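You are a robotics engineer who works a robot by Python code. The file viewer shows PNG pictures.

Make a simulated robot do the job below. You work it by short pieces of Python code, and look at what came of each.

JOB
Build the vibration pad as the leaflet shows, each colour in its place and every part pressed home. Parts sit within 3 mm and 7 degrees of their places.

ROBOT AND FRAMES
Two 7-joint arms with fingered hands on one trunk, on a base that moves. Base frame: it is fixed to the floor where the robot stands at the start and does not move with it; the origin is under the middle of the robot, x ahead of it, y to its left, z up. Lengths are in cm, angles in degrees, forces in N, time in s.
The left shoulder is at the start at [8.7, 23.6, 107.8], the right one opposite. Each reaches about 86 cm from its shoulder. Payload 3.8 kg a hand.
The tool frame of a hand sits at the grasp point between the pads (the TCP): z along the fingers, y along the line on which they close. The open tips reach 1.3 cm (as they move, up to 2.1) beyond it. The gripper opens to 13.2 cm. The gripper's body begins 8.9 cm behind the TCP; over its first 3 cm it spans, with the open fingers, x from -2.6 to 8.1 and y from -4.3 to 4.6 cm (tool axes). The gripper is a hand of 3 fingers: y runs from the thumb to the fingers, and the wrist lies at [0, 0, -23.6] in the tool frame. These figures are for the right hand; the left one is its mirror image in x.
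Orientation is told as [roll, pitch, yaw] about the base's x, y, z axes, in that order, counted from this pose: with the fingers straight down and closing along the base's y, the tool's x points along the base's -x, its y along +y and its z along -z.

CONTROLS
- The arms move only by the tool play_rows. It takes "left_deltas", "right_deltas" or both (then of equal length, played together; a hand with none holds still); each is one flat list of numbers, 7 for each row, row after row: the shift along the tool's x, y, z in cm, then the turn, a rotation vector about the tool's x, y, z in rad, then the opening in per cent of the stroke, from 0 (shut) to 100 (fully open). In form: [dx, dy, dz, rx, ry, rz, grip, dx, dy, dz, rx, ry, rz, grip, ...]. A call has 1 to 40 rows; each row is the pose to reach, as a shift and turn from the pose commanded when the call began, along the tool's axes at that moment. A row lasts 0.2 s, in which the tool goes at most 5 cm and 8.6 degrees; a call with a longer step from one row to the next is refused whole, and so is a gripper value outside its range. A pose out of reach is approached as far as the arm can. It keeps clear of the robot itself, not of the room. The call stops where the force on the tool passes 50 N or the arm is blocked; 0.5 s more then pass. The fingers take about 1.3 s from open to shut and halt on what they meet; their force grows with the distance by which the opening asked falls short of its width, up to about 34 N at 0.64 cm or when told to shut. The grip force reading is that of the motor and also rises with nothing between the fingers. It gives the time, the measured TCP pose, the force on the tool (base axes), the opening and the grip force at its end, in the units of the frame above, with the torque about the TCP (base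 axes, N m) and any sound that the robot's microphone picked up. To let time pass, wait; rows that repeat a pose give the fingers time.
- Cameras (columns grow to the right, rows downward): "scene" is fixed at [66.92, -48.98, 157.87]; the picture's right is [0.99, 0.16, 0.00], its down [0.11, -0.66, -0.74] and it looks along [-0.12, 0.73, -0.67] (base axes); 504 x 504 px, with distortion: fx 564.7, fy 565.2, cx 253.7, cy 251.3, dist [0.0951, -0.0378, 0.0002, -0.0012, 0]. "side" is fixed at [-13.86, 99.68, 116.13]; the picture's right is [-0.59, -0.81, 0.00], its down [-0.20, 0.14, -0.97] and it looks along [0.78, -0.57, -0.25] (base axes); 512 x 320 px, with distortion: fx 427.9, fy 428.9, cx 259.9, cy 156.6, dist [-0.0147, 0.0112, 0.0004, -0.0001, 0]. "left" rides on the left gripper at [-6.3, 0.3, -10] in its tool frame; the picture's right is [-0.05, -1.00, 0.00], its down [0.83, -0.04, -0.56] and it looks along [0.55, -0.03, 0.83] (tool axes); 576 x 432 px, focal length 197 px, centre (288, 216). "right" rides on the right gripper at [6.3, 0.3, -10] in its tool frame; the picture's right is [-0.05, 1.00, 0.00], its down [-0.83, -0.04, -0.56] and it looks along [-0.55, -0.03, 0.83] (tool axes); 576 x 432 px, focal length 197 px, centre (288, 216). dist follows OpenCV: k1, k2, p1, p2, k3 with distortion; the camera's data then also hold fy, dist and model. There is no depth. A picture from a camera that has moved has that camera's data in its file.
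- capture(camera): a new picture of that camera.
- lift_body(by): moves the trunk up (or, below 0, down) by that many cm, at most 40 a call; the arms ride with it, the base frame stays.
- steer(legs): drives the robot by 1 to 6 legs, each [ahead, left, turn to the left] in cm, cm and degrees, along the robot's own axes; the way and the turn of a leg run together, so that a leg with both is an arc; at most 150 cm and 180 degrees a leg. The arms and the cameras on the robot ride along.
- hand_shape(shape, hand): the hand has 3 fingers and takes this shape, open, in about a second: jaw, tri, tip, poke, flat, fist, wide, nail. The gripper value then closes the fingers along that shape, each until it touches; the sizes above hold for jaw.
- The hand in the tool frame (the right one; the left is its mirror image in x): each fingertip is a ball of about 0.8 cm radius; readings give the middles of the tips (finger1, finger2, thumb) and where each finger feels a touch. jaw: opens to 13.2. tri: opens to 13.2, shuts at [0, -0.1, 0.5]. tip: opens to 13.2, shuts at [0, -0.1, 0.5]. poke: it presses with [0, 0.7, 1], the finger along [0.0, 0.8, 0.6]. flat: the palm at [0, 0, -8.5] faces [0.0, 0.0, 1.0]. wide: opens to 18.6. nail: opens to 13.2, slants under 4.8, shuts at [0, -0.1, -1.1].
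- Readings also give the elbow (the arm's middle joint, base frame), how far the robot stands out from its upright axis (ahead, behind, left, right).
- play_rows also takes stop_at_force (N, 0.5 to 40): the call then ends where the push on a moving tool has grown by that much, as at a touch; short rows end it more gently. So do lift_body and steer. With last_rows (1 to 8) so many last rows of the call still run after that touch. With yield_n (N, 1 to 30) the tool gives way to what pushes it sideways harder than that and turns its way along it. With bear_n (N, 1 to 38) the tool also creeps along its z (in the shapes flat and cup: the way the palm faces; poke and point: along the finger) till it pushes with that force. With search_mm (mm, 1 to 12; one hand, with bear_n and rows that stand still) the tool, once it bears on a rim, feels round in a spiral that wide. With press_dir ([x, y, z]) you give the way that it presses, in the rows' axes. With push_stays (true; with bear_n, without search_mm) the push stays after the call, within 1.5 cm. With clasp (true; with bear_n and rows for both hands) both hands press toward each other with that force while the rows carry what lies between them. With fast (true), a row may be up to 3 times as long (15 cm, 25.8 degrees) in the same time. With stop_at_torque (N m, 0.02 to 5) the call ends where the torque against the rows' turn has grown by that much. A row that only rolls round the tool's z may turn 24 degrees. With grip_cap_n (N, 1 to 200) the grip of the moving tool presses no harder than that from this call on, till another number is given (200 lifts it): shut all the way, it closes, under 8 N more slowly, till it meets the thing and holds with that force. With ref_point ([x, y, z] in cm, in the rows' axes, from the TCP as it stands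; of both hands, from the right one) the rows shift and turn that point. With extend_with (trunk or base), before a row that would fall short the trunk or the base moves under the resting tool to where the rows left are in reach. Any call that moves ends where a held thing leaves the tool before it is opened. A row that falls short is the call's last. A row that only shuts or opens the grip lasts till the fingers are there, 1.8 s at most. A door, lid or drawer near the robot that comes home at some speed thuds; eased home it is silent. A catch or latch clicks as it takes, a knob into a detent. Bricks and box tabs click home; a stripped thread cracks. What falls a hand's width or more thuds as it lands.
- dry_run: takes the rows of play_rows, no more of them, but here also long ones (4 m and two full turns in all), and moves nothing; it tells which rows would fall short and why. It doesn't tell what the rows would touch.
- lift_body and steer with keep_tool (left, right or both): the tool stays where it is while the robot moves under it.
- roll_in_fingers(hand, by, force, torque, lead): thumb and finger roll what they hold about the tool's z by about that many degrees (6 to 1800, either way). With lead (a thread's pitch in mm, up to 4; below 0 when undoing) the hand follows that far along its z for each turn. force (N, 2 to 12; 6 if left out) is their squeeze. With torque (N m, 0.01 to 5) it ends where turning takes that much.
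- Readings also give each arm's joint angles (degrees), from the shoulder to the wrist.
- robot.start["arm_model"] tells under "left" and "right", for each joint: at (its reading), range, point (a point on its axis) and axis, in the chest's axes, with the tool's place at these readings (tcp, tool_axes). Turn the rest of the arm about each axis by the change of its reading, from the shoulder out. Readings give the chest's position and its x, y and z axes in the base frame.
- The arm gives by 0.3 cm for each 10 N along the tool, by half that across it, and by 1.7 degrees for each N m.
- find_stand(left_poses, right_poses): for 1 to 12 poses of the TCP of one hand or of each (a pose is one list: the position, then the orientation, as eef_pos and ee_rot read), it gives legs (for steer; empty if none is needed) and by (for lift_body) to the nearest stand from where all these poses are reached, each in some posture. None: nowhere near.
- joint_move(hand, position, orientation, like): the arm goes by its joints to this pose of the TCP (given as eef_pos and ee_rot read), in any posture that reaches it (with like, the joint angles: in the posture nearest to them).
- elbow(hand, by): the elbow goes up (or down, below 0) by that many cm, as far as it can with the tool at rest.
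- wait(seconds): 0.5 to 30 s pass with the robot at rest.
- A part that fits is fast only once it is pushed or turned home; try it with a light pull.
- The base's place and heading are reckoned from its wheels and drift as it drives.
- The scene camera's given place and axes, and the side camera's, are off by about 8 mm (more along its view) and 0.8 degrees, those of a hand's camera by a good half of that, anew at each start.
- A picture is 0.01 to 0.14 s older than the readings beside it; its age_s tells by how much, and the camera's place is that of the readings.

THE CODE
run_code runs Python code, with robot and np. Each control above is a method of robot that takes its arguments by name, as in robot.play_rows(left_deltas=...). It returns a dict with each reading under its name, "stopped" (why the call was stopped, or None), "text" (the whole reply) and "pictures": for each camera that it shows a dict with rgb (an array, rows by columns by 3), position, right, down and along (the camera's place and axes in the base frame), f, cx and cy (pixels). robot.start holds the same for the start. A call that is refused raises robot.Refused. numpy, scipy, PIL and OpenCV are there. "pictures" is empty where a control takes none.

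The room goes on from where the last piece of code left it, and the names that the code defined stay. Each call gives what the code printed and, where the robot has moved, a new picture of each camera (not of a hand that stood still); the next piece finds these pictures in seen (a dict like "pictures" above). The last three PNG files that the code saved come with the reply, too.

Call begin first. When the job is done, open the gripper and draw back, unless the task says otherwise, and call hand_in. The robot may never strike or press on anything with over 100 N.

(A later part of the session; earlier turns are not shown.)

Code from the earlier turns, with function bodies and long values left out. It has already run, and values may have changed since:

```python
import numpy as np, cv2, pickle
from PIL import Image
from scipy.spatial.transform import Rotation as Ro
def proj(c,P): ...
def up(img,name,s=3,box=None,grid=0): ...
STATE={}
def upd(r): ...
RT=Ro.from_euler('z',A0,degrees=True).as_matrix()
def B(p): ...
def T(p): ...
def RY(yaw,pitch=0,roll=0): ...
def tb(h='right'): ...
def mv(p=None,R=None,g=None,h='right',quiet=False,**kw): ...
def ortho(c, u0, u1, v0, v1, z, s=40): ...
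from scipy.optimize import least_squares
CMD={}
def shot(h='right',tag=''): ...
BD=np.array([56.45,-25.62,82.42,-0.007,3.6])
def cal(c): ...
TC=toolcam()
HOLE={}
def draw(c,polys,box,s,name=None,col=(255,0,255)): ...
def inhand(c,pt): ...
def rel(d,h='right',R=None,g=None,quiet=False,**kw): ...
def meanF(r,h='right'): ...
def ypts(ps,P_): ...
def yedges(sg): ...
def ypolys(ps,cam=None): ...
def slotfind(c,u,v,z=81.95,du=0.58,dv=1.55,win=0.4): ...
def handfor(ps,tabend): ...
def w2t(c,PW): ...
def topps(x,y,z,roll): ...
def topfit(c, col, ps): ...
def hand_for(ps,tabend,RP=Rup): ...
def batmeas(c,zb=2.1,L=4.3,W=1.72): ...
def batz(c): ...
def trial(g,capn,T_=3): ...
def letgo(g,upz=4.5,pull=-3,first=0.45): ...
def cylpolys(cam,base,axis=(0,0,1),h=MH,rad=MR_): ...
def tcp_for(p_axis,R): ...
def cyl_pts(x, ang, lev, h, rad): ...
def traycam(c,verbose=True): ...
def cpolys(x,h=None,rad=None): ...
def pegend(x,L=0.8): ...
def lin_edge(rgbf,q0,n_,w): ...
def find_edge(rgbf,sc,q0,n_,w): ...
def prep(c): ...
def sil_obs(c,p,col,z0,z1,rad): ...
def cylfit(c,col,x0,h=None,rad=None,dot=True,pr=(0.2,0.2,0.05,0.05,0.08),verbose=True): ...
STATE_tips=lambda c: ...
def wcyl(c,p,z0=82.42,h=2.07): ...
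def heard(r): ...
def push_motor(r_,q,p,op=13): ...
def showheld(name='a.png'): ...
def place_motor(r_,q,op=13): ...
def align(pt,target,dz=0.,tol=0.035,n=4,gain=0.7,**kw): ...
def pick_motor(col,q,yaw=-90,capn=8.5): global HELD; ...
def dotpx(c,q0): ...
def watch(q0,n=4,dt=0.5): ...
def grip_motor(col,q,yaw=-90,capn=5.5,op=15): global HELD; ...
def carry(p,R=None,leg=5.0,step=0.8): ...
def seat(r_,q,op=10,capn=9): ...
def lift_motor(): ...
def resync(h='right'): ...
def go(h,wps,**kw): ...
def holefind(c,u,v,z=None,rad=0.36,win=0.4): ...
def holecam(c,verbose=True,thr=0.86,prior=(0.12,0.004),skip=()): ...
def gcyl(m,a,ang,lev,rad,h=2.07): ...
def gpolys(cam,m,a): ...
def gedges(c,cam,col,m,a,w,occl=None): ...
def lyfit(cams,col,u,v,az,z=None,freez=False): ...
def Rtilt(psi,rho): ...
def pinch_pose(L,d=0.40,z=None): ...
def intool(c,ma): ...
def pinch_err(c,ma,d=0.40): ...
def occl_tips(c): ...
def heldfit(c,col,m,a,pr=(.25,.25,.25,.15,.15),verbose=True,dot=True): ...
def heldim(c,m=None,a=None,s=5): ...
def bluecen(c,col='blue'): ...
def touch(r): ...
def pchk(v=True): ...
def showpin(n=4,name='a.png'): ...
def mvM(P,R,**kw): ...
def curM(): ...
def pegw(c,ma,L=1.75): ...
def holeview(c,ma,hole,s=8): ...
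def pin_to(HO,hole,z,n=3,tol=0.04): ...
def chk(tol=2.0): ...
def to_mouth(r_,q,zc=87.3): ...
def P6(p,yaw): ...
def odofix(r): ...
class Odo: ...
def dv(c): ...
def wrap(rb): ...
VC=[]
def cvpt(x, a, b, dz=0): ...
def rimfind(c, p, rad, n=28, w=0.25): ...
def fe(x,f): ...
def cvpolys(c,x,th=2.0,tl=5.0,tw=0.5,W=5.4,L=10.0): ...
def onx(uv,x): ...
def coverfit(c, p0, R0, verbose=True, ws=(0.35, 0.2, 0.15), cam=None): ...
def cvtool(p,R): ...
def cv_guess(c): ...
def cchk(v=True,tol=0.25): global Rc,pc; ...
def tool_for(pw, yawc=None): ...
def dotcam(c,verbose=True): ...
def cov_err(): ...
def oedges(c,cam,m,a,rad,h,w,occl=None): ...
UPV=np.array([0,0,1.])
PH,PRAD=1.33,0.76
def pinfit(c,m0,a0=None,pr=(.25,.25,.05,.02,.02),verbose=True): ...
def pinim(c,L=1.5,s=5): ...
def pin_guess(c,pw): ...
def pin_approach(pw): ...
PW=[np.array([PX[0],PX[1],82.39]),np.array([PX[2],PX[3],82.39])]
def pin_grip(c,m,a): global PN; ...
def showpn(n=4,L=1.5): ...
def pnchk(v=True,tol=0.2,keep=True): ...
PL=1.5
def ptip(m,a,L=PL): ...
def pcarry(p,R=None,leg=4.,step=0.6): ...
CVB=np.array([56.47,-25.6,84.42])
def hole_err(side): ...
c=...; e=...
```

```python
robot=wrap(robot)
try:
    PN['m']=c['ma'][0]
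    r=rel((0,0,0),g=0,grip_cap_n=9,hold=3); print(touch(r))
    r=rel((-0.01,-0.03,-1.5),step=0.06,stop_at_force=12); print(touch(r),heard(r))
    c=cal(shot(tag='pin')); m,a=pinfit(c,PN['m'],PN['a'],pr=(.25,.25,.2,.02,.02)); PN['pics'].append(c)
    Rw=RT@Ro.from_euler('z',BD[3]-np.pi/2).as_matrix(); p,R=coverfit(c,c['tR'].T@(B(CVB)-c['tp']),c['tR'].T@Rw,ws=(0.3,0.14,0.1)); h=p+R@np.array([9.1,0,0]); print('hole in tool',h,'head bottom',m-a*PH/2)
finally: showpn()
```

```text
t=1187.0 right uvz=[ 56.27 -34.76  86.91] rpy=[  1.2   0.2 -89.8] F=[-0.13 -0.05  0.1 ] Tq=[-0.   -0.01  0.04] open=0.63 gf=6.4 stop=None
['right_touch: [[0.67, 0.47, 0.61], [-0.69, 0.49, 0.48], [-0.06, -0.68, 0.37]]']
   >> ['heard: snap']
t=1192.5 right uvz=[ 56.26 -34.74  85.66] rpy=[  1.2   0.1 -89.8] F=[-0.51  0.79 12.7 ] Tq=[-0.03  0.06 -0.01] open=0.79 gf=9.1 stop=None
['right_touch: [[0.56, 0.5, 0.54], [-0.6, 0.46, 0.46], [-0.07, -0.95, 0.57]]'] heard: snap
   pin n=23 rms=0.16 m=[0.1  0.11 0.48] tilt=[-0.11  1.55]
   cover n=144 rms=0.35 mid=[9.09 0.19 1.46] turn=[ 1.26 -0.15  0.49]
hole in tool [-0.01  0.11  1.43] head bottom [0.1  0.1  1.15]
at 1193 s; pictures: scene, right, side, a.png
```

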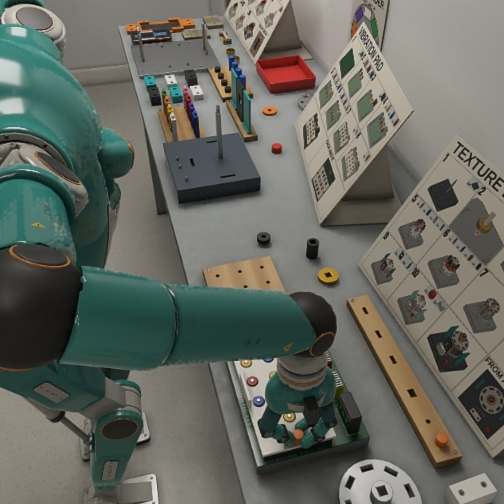

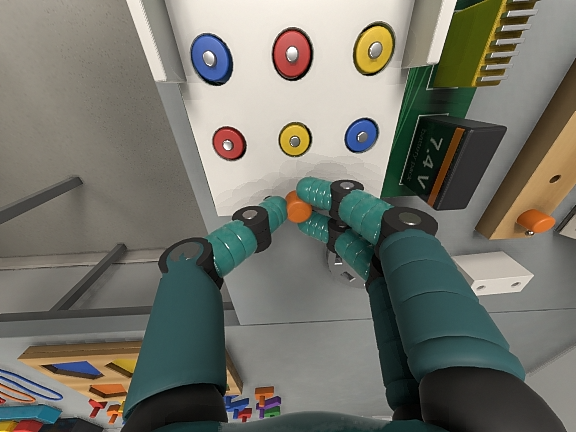

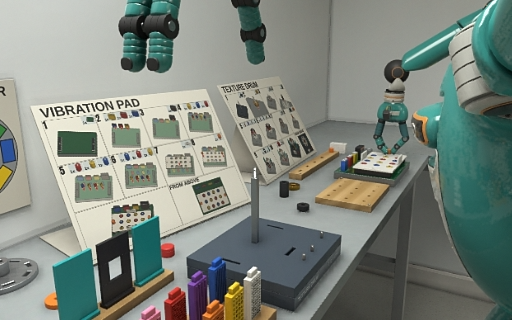

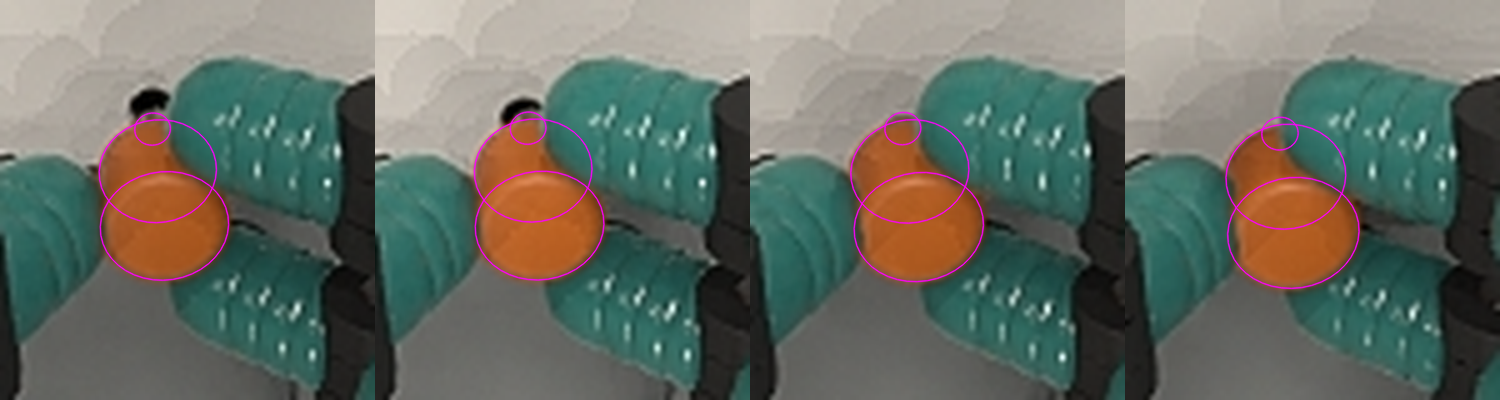

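```python
robot=wrap(robot)
letgo(13,upz=3.0,first=0.035*max(STATE['right_ft_force'][2],0))
def covcam(c,verbose=False):
    # camera placed from the cover's holes
    Rw=RT@Ro.from_euler('z',BD[3]-np.pi/2).as_matrix(); p,R=coverfit(c,c['tR'].T@(B(CVB)-c['tp']),c['tR'].T@Rw,ws=(0.3,0.14,0.1),verbose=verbose)
    Rt=Rw@R.T; tp=B(CVB)-Rt@p; d=dict(c); d['tR']=Rt; d['tp']=tp; d['position']=tp+Rt@TC['position']
    for k in ('right','down','along'): d[k]=Rt@TC[k]
    return d
def headfit(cams,u,v):
    x=np.array([u,v,84.42,85.75,PRAD]); M=lambda x:B([x[0],x[1],(x[2]+x[3])/2])
    for w in (4,3,2,1.6):
        E=[oedges(c,c,M(x),UPV,x[4],x[3]-x[2],w) for c in cams]
        f=lambda x:np.concatenate([((proj(c,gcyl(M(x),UPV,e[0],e[1],x[4],x[3]-x[2]))-e[2])*e[3]).sum(1)/.5 for c,e in zip(cams,E) if len(e[0])])
        s=least_squares(f,x,loss='soft_l1'); x=s.x
    print('head u,v,bottom,top,radius',x,'rms',round(np.std(s.fun)*.5,2)); A=np.linspace(0,2*np.pi,40); ims=[]
    for c in cams:
        q=proj(c,M(x))[0]; ims.append(draw(c,[proj(c,gcyl(M(x),UPV,A,l+0*A,x[4],x[3]-x[2])) for l in (-.5,.5)],(int(q[0])-25,int(q[1])-25,int(q[0])+25,int(q[1])+25),9))
    Image.fromarray(np.hstack(ims)).save('a.png'); return x
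VQ=[]
for p,yw in (((56.4,-30,89.5),-90),((56.4,-37,89),-90),((57,-33,89.5),-30)):
    mv(p,RY(yw),60,step=2,quiet=True); VQ.append(covcam(cal(shot(tag='pinR')),True))
HR=headfit(VQ,56.41,-34.7)
```

```text
unload: z 85.89 F [ 0.32  0.92 -2.01] []
   pull [ 0.32  0.92 -2.01] rose 0.18
   unload: z 85.86 F [-1.39  1.53 -0.69] []
t=1199.5 right uvz=[ 56.22 -34.83  88.78] rpy=[  1.2   0.2 -89.8] F=[ 0.04  0.31 -1.  ] Tq=[-0.01 -0.    0.  ] open=1.59 gf=0.1 stop=None
   cover n=253 rms=0.23 mid=[4.33 0.05 5.05] turn=[-0.09 -0.41  0.25]
   cover n=111 rms=0.24 mid=[11.41  0.06  4.79] turn=[-0.23 -1.62  0.24]
   cover n=262 rms=0.26 mid=[4.18 6.1  5.07] turn=[ 0.19  0.31 60.34]
head u,v,bottom,top,radius [ 56.38 -34.7   84.56  85.84   0.79] rms 0.22
at 1204 s; pictures: scene, right, side, a.png
```

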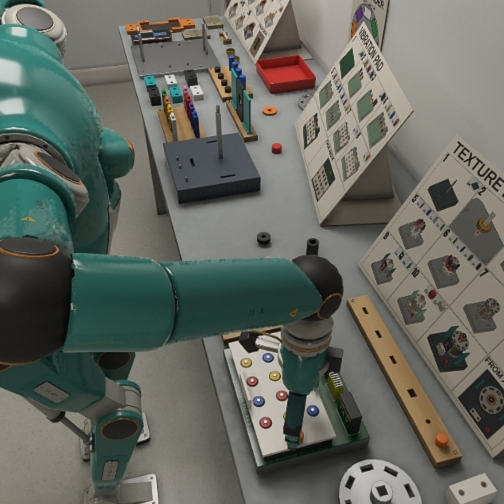

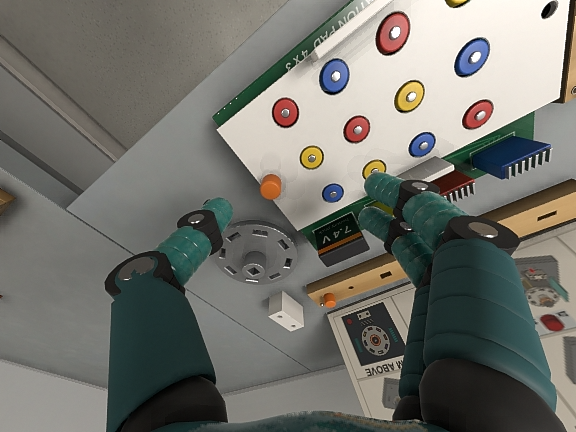

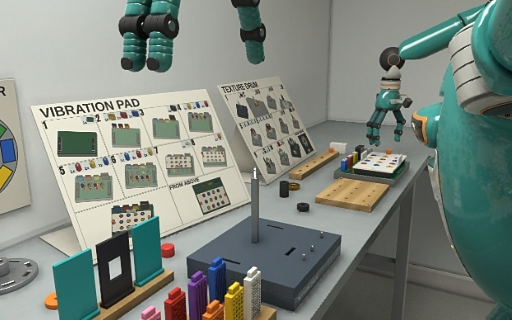

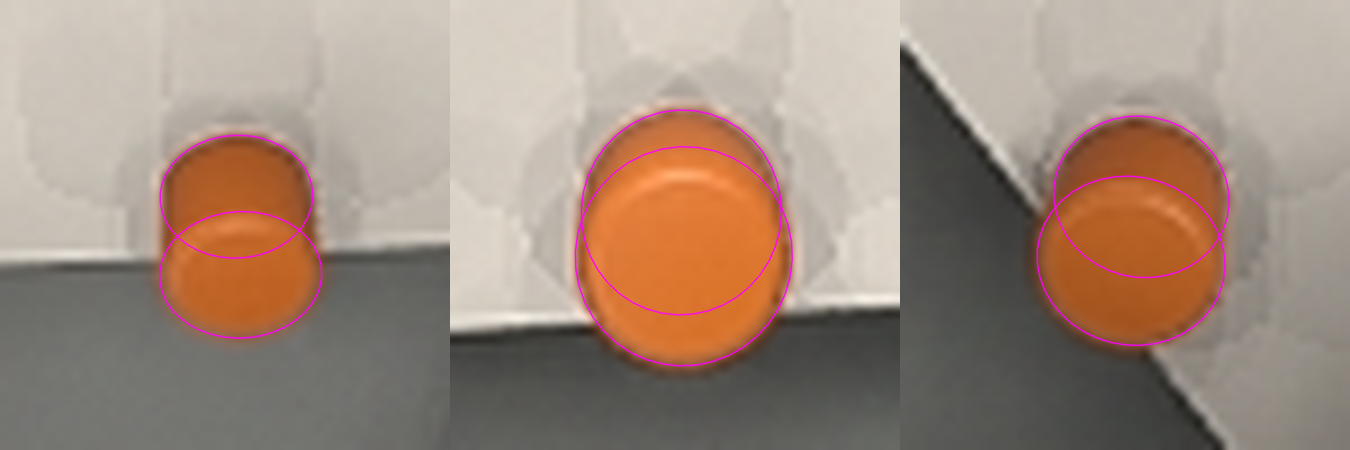

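```python
robot=wrap(robot)
mv((62,-38,90),RY(-90),30,step=2.5,quiet=True); mv((73,-39,89.5),step=2.5,quiet=True)
c,m,a=pin_approach(PW[1])
try:
    pin_grip(c,m,a)
    r=rel((0,0,0.6),step=0.15,stop_at_force=5,hold=1); print(meanF(r),touch(r)); pnchk()
    upd(robot.wait(seconds=1.5)); pnchk()
finally: showpn()
```

```text
pin n=53 rms=0.36 m=[0.01 0.22 2.57] tilt=[0.29 2.19]
   err [-0.   -0.03  0.  ]
   pin n=52 rms=0.17 m=[0.04 0.3  1.32] tilt=[0.08 2.43]
   err [0.04 0.01 0.  ]
t=1215.5 right uvz=[ 76.16 -39.28  83.25] rpy=[  2.3   0.  -89.8] F=[-0.45  0.21 -0.2 ] Tq=[0.01 0.05 0.01] open=1.76 gf=0.1 stop=stopped in row 14 (right hand): the force on the tool changed by as much as was asked; the commanded pose now lies on the row's line, as far along as the tool got
[0.   0.   0.56] [[1.18, 1.64, 0.69], [-1.18, 1.71, 0.57], [-0.05, -1.86, 0.38]] []
   pin n=56 rms=0.27 m=[0.07 0.29 0.78] tilt=[-0.43  3.12]
t=1218.5 right uvz=[ 76.33 -39.28  83.35] rpy=[  2.3   0.  -89.8] F=[ 0.15 -0.62 -0.4 ] Tq=[ 0.05 -0.01  0.  ] open=0.62 gf=2.2 stop=None
['right_touch: [[0.56, 0.57, 0.57], [-0.54, 0.54, 0.57], [-0.05, -0.56, 0.46]]']
   pin n=28 rms=0.38 m=[0.02 0.19 0.88] tilt=[-0.46  4.16]
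t=1220.7 right uvz=[ 76.28 -39.26  83.3 ] rpy=[  2.3   0.  -89.8] F=[-0.97 -0.65  0.7 ] Tq=[ 0.    0.03 -0.02] open=0.64 gf=1.7 stop=stopped in row 8 (right hand): the force on the tool changed by as much as was asked; the commanded pose now lies on the row's line, as far along as the tool got
[-0.97 -0.65  0.7 ] ['right_touch: [[0.58, 0.58, 0.55], [-0.6, 0.74, 0.57], [-0.02, -0.87, 0.85]]']
t=1221.7 right uvz=[ 76.28 -39.26  83.29] rpy=[  2.3   0.  -89.8] F=[-0.27 -0.1   1.2 ] Tq=[-0.02  0.02  0.  ] open=0.62 gf=5.0 stop=None
['right_touch: [[0.62, 0.55, 0.5], [-0.67, 0.61, 0.49], [0.03, -0.61, 0.48]]'] [[1.17, 1.01, 0.5], [-1.22, 1.01, 0.51], [-0.04, -1.28, 0.44]]
   pin n=26 rms=0.28 m=[0.05 0.21 0.8 ] tilt=[-0.1   3.58]
t=1222.9 right uvz=[ 76.32 -39.17  83.82] rpy=[  2.3   0.  -89.8] F=[-0.19  0.31 -0.2 ] Tq=[ 0.01 -0.04 -0.04] open=0.62 gf=5.4 stop=None
[-0.19  0.31 -0.2 ] ['right_touch: [[0.59, 0.66, 0.52], [-0.63, 0.68, 0.55], [0.04, -0.62, 0.44]]']
   pin n=26 rms=0.24 m=[0.05 0.21 0.8 ] tilt=[-0.01  3.71]
   pin n=26 rms=0.25 m=[0.05 0.21 0.81] tilt=[0.04 3.59]
at 1224 s; pictures: scene, right, side, a.png
```

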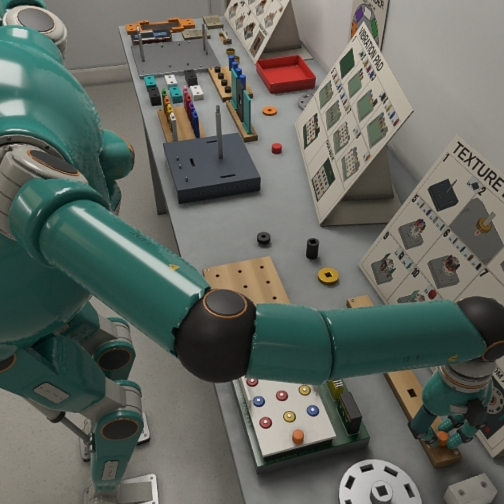

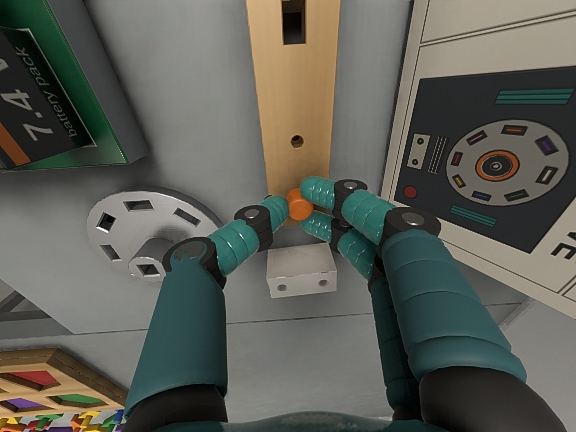

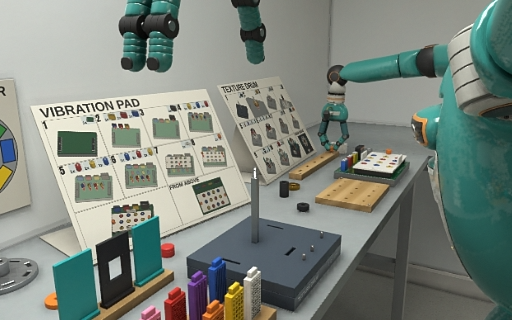

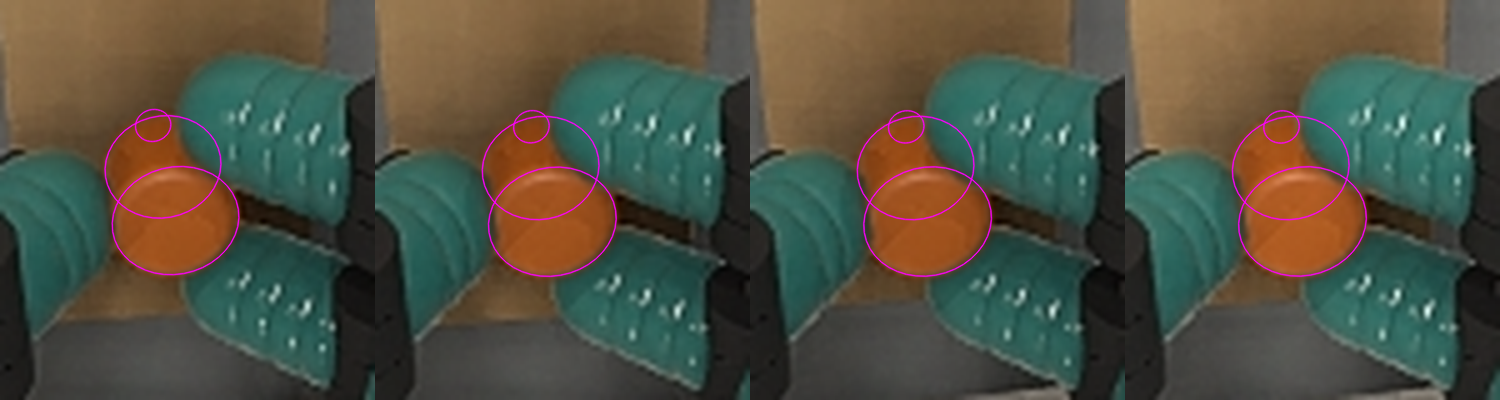

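```python
robot=wrap(robot)
try:
    r=rel((0,0,1.8),step=0.25,stop_at_force=4,hold=1); pnchk()
    r=rel((-1.2,0.4,0),step=0.3,stop_at_force=3,quiet=True); assert not r['stopped']
    pcarry((71.5,-37,85.7),step=0.4); c=pnchk(); up(c,'c.png',12,(270,170,330,235))
    pcarry((71.5,-16,85.7)); pcarry((71.5,-16,88.1)); pcarry((58.5,-16.2,88.1))
    c=pnchk(); PN['a']=(PN['a']+c['ma'][1])/2; print(PN['a'])
    R=RY(-90,0,float(np.degrees(PN['a'][1]))); pt=np.array([56.53,-16.5,85.0])
    pcarry(pt-RT.T@R@ptip(PN['m'],PN['a']),R); tb()
    c,e=hole_err(-1); draw(c,cvtool(*c['cv'])[:-2],(190,130,420,340),5,'b.png')
finally: showpn()
```

```text
t=1226.4 right uvz=[ 76.27 -39.27  85.75] rpy=[  2.3   0.  -89.8] F=[-1.56 -0.27  0.  ] Tq=[ 0.03 -0.04  0.  ] open=0.62 gf=5.8 stop=None
   pin n=26 rms=0.35 m=[0.05 0.21 0.79] tilt=[-0.1   3.51]
   drift [[-0.01, -0.0, 0.0], [0.0, 0.0, -0.01]]
   pin n=26 rms=0.39 m=[0.05 0.22 0.79] tilt=[-0.13  3.56]
   drift [[0.0, 0.01, -0.01], [0.0, 0.01, -0.0], [0.0, 0.01, -0.01], [0.0, 0.01, -0.0], [-0.0, 0.0, -0.01], [-0.0, 0.0, -0.01]]
   drift [[-0.01, 0.02, 0.0]]
   drift [[0.01, 0.01, -0.02], [0.05, -0.02, -0.14], [-0.0, 0.02, -0.02], [-0.0, 0.04, -0.01]]
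   pin n=22 rms=0.45 m=[0.05 0.25 0.79] tilt=[-0.24  3.02]
[-0.    0.06 -1.  ]
   drift [[0.0, 0.04, -0.02]]
t=1249.0 right uvz=[ 56.2  -16.57  87.82] rpy=[  3.5  -0.1 -90.4] F=[-0.62 -0.15  0.6 ] Tq=[ 0.02 -0.01  0.02] open=0.59 gf=5.8 stop=None
   pin n=23 rms=0.37 m=[0.05 0.25 0.78] tilt=[-0.47  2.74]
   cover n=123 rms=0.22 mid=[-9.11  0.02  3.56] turn=[ 3.66 -0.17 -0.02]
   hole - tip [-0.06 -0.06 -0.65] hole by reading [ 56.45 -16.61  84.28] pin lean [-0.17 -0.15]
at 1249 s; pictures: scene, right, side, c.png, b.png, a.png
```

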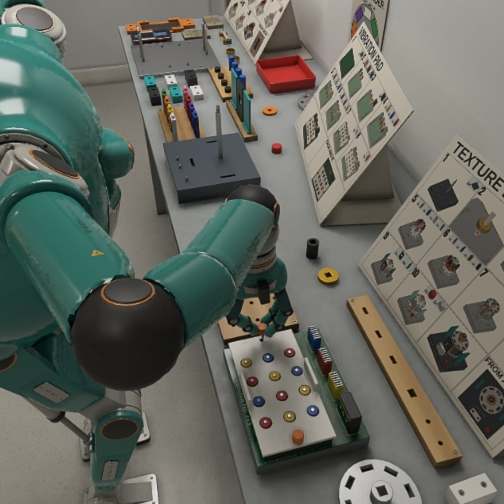

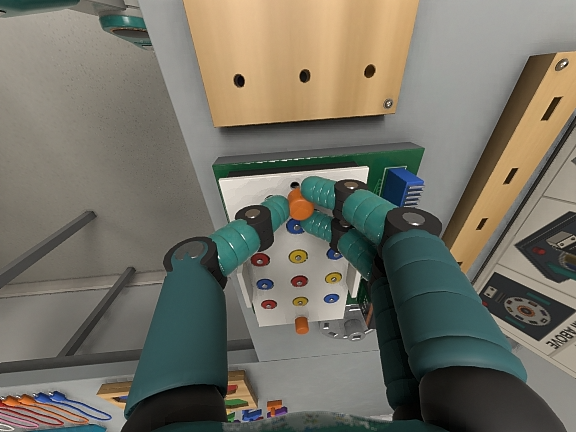

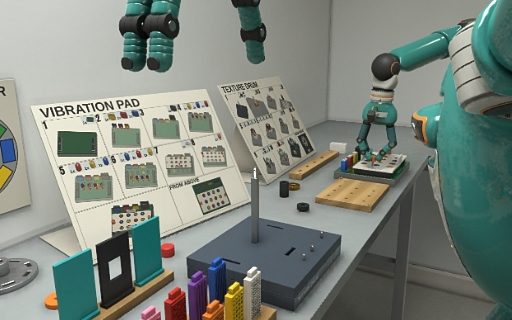

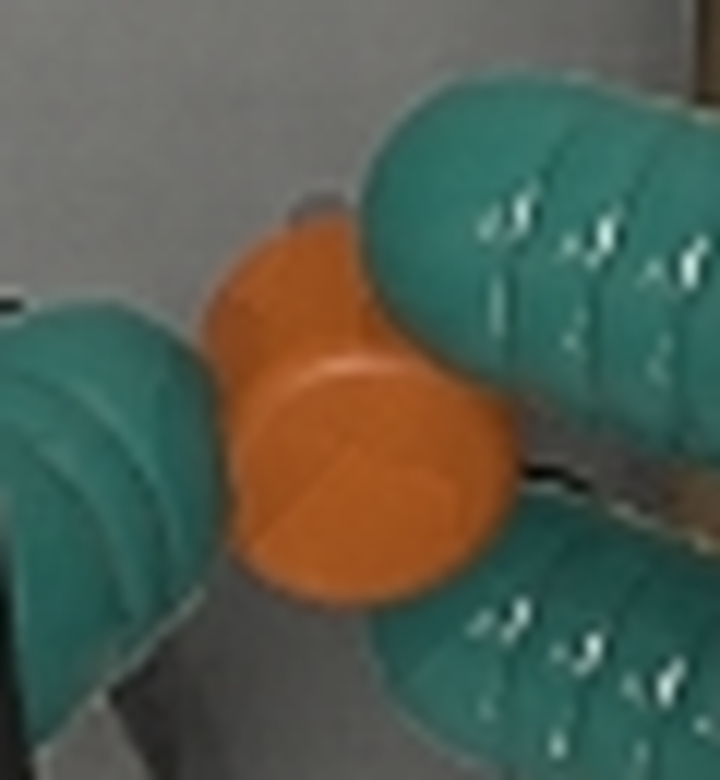

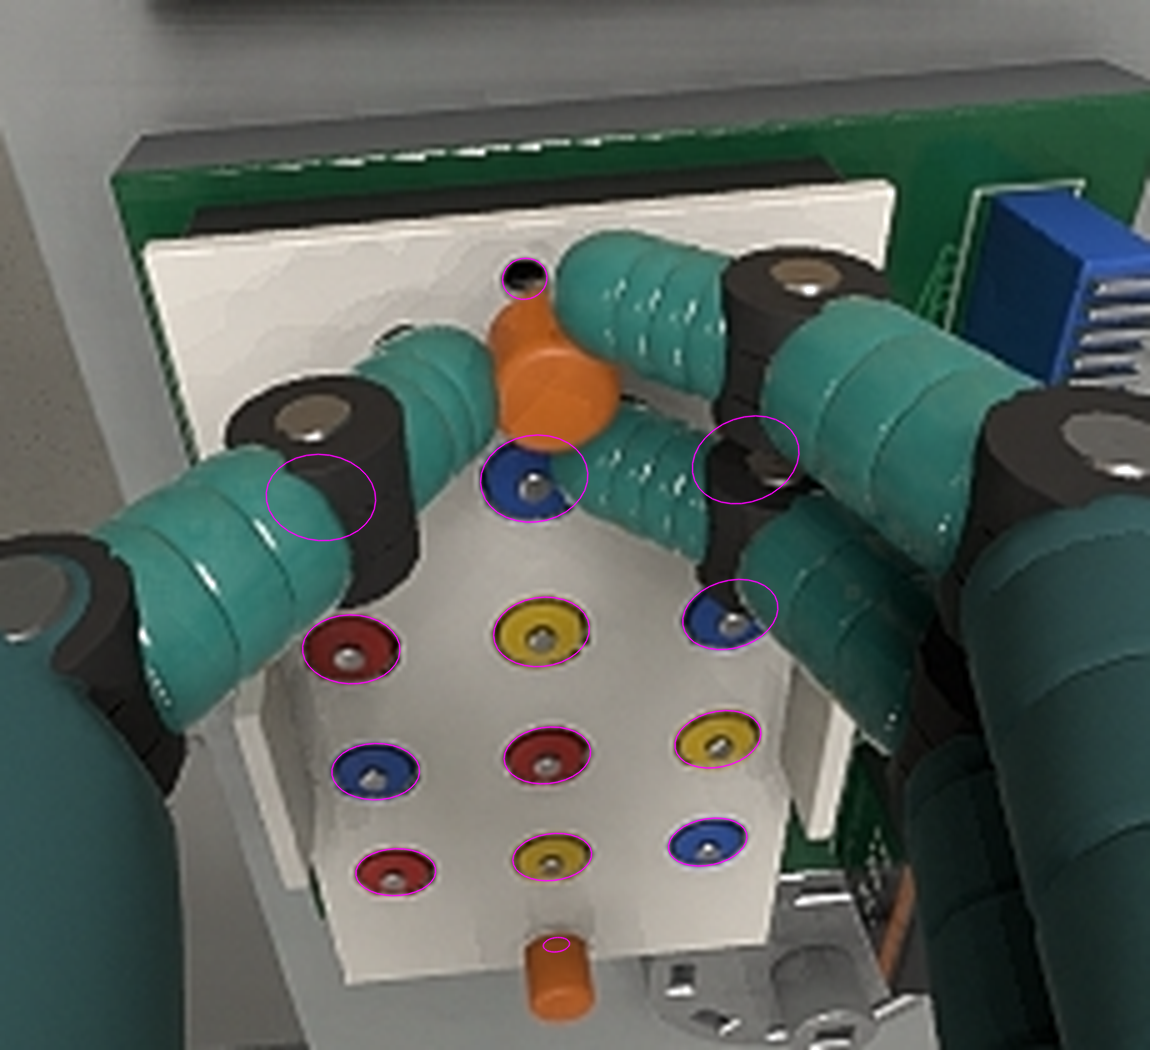

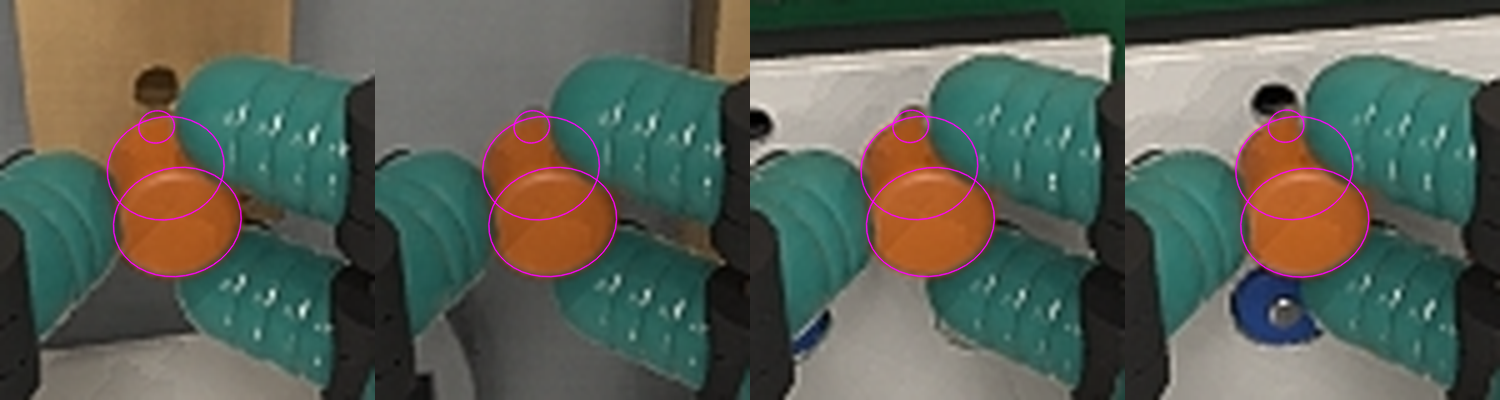

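```python
robot=wrap(robot)
try:
    r=rel((0.9*e[0],0.7*e[1],-0.35),step=0.1,stop_at_force=3,hold=1); c,e=hole_err(-1)
    assert np.abs(e[:2]).max()<0.12
    r=rel((0.7*e[0],0.5*e[1],-1.5),step=0.07,stop_at_force=3); print(touch(r)); c,e=hole_err(-1)
finally: showpn()
```

```text
t=1250.2 right uvz=[ 56.18 -16.46  87.43] rpy=[  3.4   0.1 -90.4] F=[ 0.46 -0.43 -0.9 ] Tq=[-0.    0.01 -0.03] open=0.59 gf=5.3 stop=None
   pin n=23 rms=0.30 m=[0.07 0.25 0.76] tilt=[-0.61  2.8 ]
   cover n=128 rms=0.22 mid=[-9.06  0.07  3.14] turn=[ 3.45 -0.12 -0.04]
   hole - tip [-0.04 -0.03 -0.24] hole by reading [ 56.49 -16.5   84.31] pin lean [-0.11 -0.25]
t=1253.3 right uvz=[ 56.19 -16.38  86.89] rpy=[  3.4   0.1 -90.4] F=[-0.22 -0.23  0.6 ] Tq=[-0.06  0.04  0.04] open=0.58 gf=6.0 stop=stopped in row 13 (right hand): the force on the tool changed by as much as was asked; the commanded pose now lies on the row's line, as far along as the tool got
['right_touch: [[0.7, 0.65, 0.52], [-0.6, 0.68, 0.43], [-0.03, -0.48, 0.42]]']
   pin n=23 rms=0.20 m=[0.08 0.26 0.77] tilt=[-0.52  3.44]
   cover n=69 rms=0.18 mid=[-9.07  0.14  2.5 ] turn=[ 3.62 -0.05  0.07]
   hole - tip [-0.   -0.05  0.42] hole by reading [ 56.49 -16.43  84.3 ] pin lean [-0.1  -0.26]
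at 1253 s; pictures: scene, right, side, a.png
```

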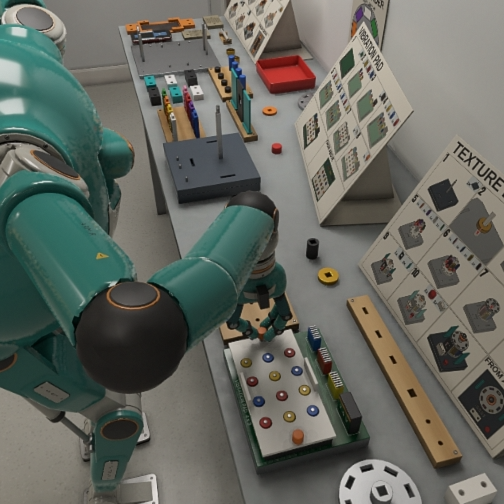

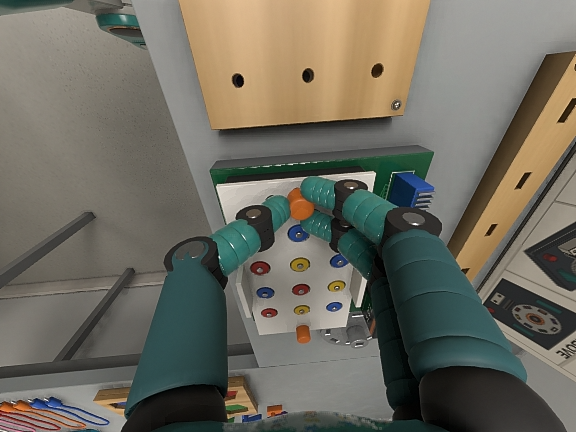

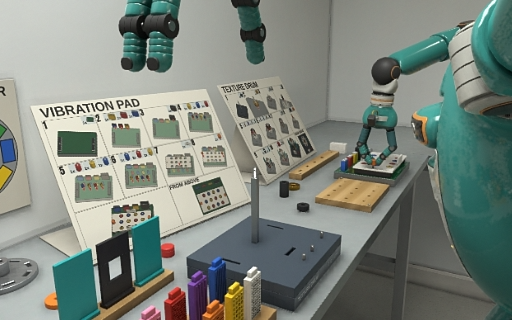

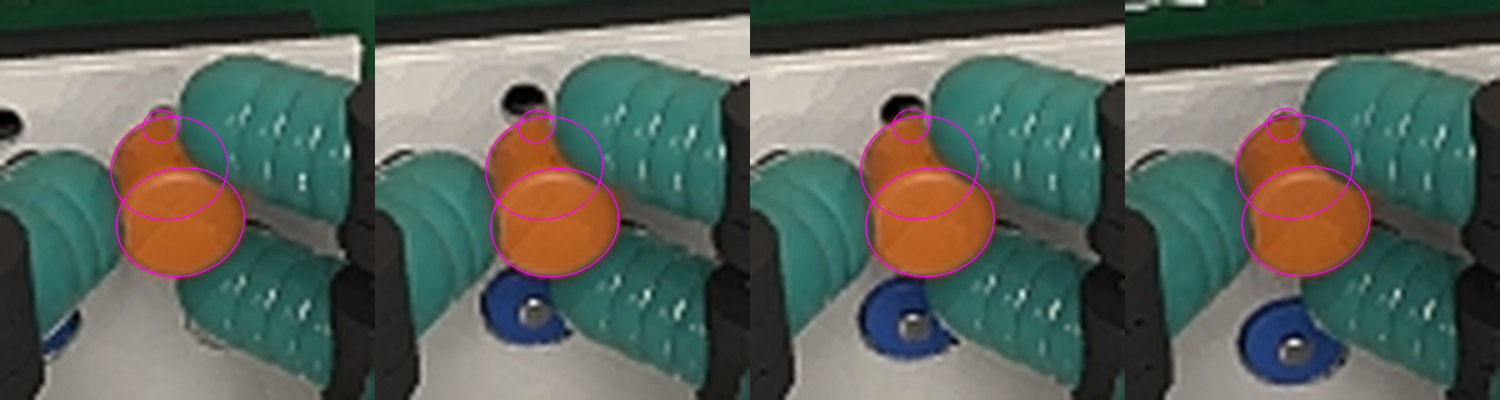

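```python
robot=wrap(robot)
r=rel((0,0,0),g=0,grip_cap_n=9,hold=3); print(touch(r))
r=rel((0,-0.03,-1.5),step=0.06,stop_at_force=12); print(touch(r),heard(r))
if 'snap' in heard(r):
    letgo(13,upz=3.0,first=0.035*max(STATE['right_ft_force'][2],0))
    VL=[]
    for p,yw in (((56.5,-19,90),-90),((56.5,-24,90),-90),((59,-18,90),-30)):
        mv(p,RY(yw),80,step=2,quiet=True); VL.append(covcam(cal(shot(tag='pinL')),True))
    HL=headfit(VL,56.53,-16.5)
```

```text
t=1254.2 right uvz=[ 56.22 -16.37  86.88] rpy=[  3.4   0.1 -90.4] F=[ 0.37 -0.62 -0.4 ] Tq=[-0.01  0.02 -0.03] open=0.56 gf=8.7 stop=None
['right_touch: [[0.67, 0.75, 0.49], [-0.61, 0.7, 0.47], [-0.03, -0.49, 0.39]]']
   >> ['heard: snap']
t=1259.6 right uvz=[ 56.24 -16.56  85.78] rpy=[  3.5   0.1 -90.4] F=[-2.33 -0.02 10.1 ] Tq=[0.01 0.05 0.01] open=0.63 gf=8.9 stop=None
['right_touch: [[0.66, 0.69, 0.47], [-0.66, 0.71, 0.48], [-0.02, -0.63, 0.64]]'] heard: snap
   unload: z 85.93 F [-0.04  0.48 -1.87] []
   unload: z 85.93 F [ 0.06  0.39 -1.87] []
   unload: z 85.95 F [ 0.03  0.44 -2.51] []
   pull [ 0.03  0.44 -2.51] rose 0.13
   unload: z 85.95 F [-0.47  0.67 -2.77] []
   unload: z 85.9 F [-0.57  0.09  1.74] []
   unload: z 85.91 F [-0.02  0.05  0.84] []
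t=1270.6 right uvz=[ 56.2  -16.63  88.88] rpy=[  3.5   0.1 -90.4] F=[-0.66 -0.47  0.1 ] Tq=[0.02 0.01 0.02] open=1.63 gf=0.0 stop=None
   cover n=266 rms=0.20 mid=[-6.44 -0.06  5.69] turn=[0.33 0.01 0.47]
   cover n=288 rms=0.20 mid=[-1.45 -0.08  5.64] turn=[ 0.29 -0.    0.51]
   cover n=190 rms=0.22 mid=[-1.55 -7.9   5.65] turn=[-0.04 -0.2  60.36]
head u,v,bottom,top,radius [ 56.54 -16.5   84.5   85.82   0.79] rms 0.4
at 1275 s; pictures: scene, right, side, a.png
```

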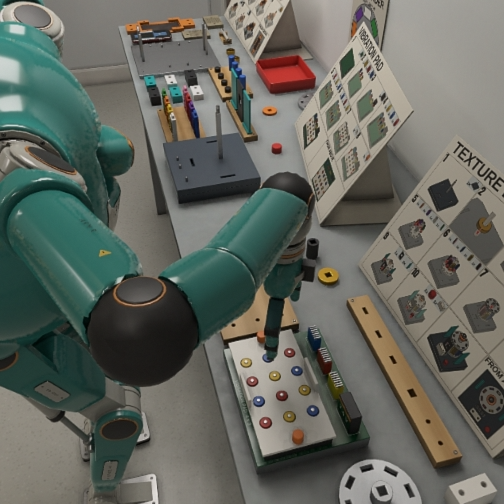

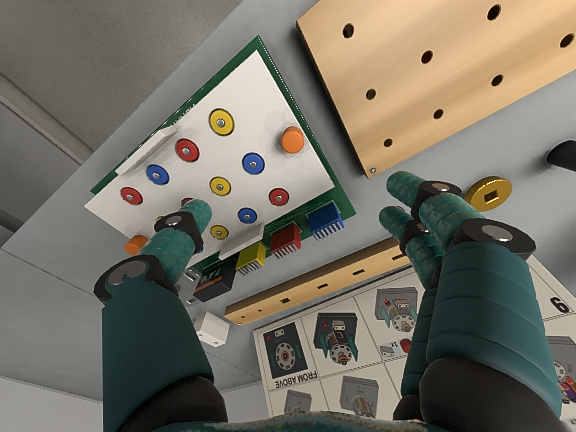

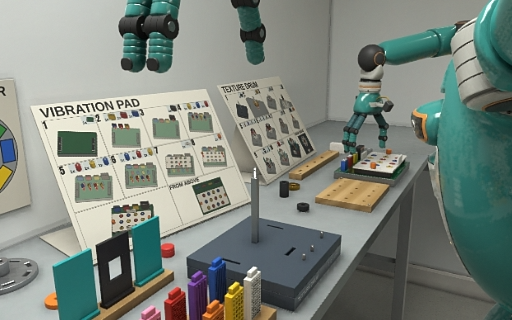

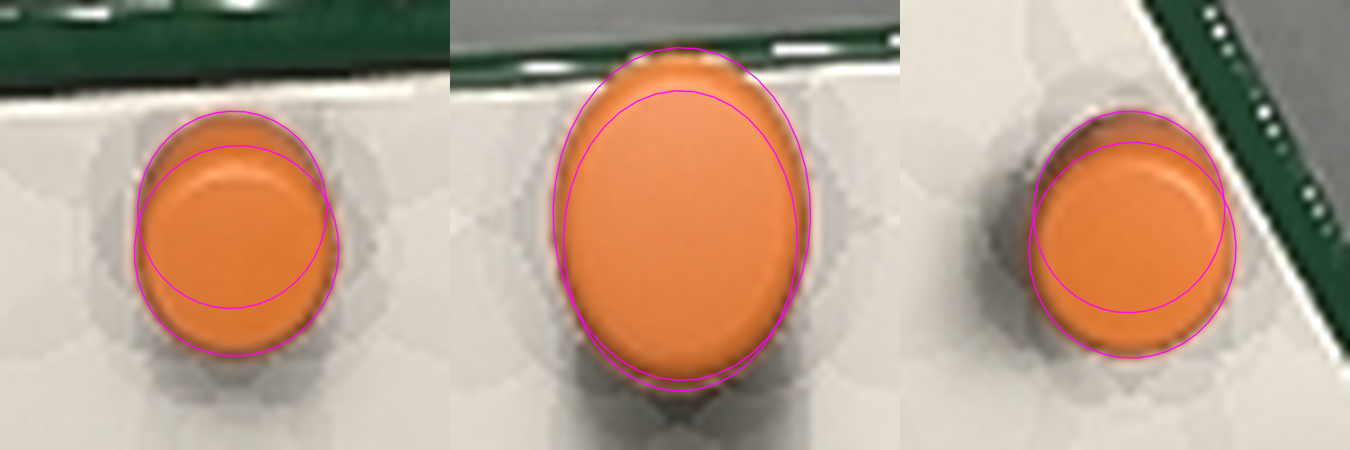

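```python
robot=wrap(robot)
mv((57,-18,90),RY(-90),0,grip_cap_n=6,hold=3,quiet=True); print(STATE['right_fingertips'])
for H in (HL,HR):
    th=np.array(STATE['right_fingertips'][2]); R=RY(-90); p=np.array([H[0],H[1],0])-RT.T@R@np.array([0,th[1],0])
    mv((p[0],p[1],89.3),R,step=2.5,quiet=True); mv((p[0],p[1],87.9),step=0.6,stop_at_force=3,quiet=True)
    r=rel((0,0,-1.0),step=0.06,stop_at_force=2.5); z0=covcam(cal(shot()))['tp'][2]
    r=rel((0,0,-0.45),step=0.05,stop_at_force=12,hold=2); z1=covcam(cal(shot()))['tp'][2]; print('   force',meanF(r),'sank',round(z0-z1,2),touch(r),heard(r))
    rel((0,0,2.4),step=0.6,quiet=True)
rel((0,0,2),g=70,quiet=True)
VF=[]
for p,yw in (((58,-24,94),-90),((65,-25.6,93),0),((60,-31,92),-90)):
    mv(p,RY(yw),90,step=2.5,quiet=True); VF.append(cal(shot(tag='final')))
Image.fromarray(ortho(covcam(VF[0]),48,70,-39,-12,84.5,36)).save('a.png')
up(VF[1],'b.png',3,(80,0,500,260))
Image.fromarray(up(VC[3],None,7,(285,200,395,300))[::-1,::-1].copy()).save('c.png')
```

```text
[[1.2, 2.0, 0.43], [-1.13, 2.02, 0.5], [0.06, -2.7, 0.45]]
t=1284.0 right uvz=[ 59.28 -16.56  86.9 ] rpy=[  0.   -0.2 -89.9] F=[-0.95  0.56 -0.4 ] Tq=[ 0.    0.01 -0.02] open=0.0 gf=6.3 stop=None
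t=1286.6 right uvz=[ 59.25 -16.6   86.43] rpy=[  0.   -0.2 -89.9] F=[ 0.14 -0.18 -0.6 ] Tq=[ 0.01 -0.05  0.01] open=0.0 gf=5.3 stop=None
   force [ 0.21 -0.07 -0.34] sank 0.36 [] 
t=1293.7 right uvz=[ 56.95 -34.71  87.39] rpy=[ -0.2   0.  -89.8] F=[0.52 0.64 0.2 ] Tq=[-0.02 -0.01  0.  ] open=0.0 gf=6.3 stop=stopped in row 11 (right hand): the force on the tool changed by as much as was asked; the commanded pose now lies on the row's line, as far along as the tool got
t=1296.3 right uvz=[ 56.77 -34.65  87.23] rpy=[ -0.2  -0.1 -89.8] F=[-1.14  0.86  8.3 ] Tq=[0.02 0.07 0.  ] open=0.0 gf=5.7 stop=None
   force [-1.38  0.37  7.81] sank 0.1 ['right_touch: [-, -, [0.02, -0.49, 1.03]]']
at 1306 s; pictures: scene, right, side, a.png, b.png, c.png
```

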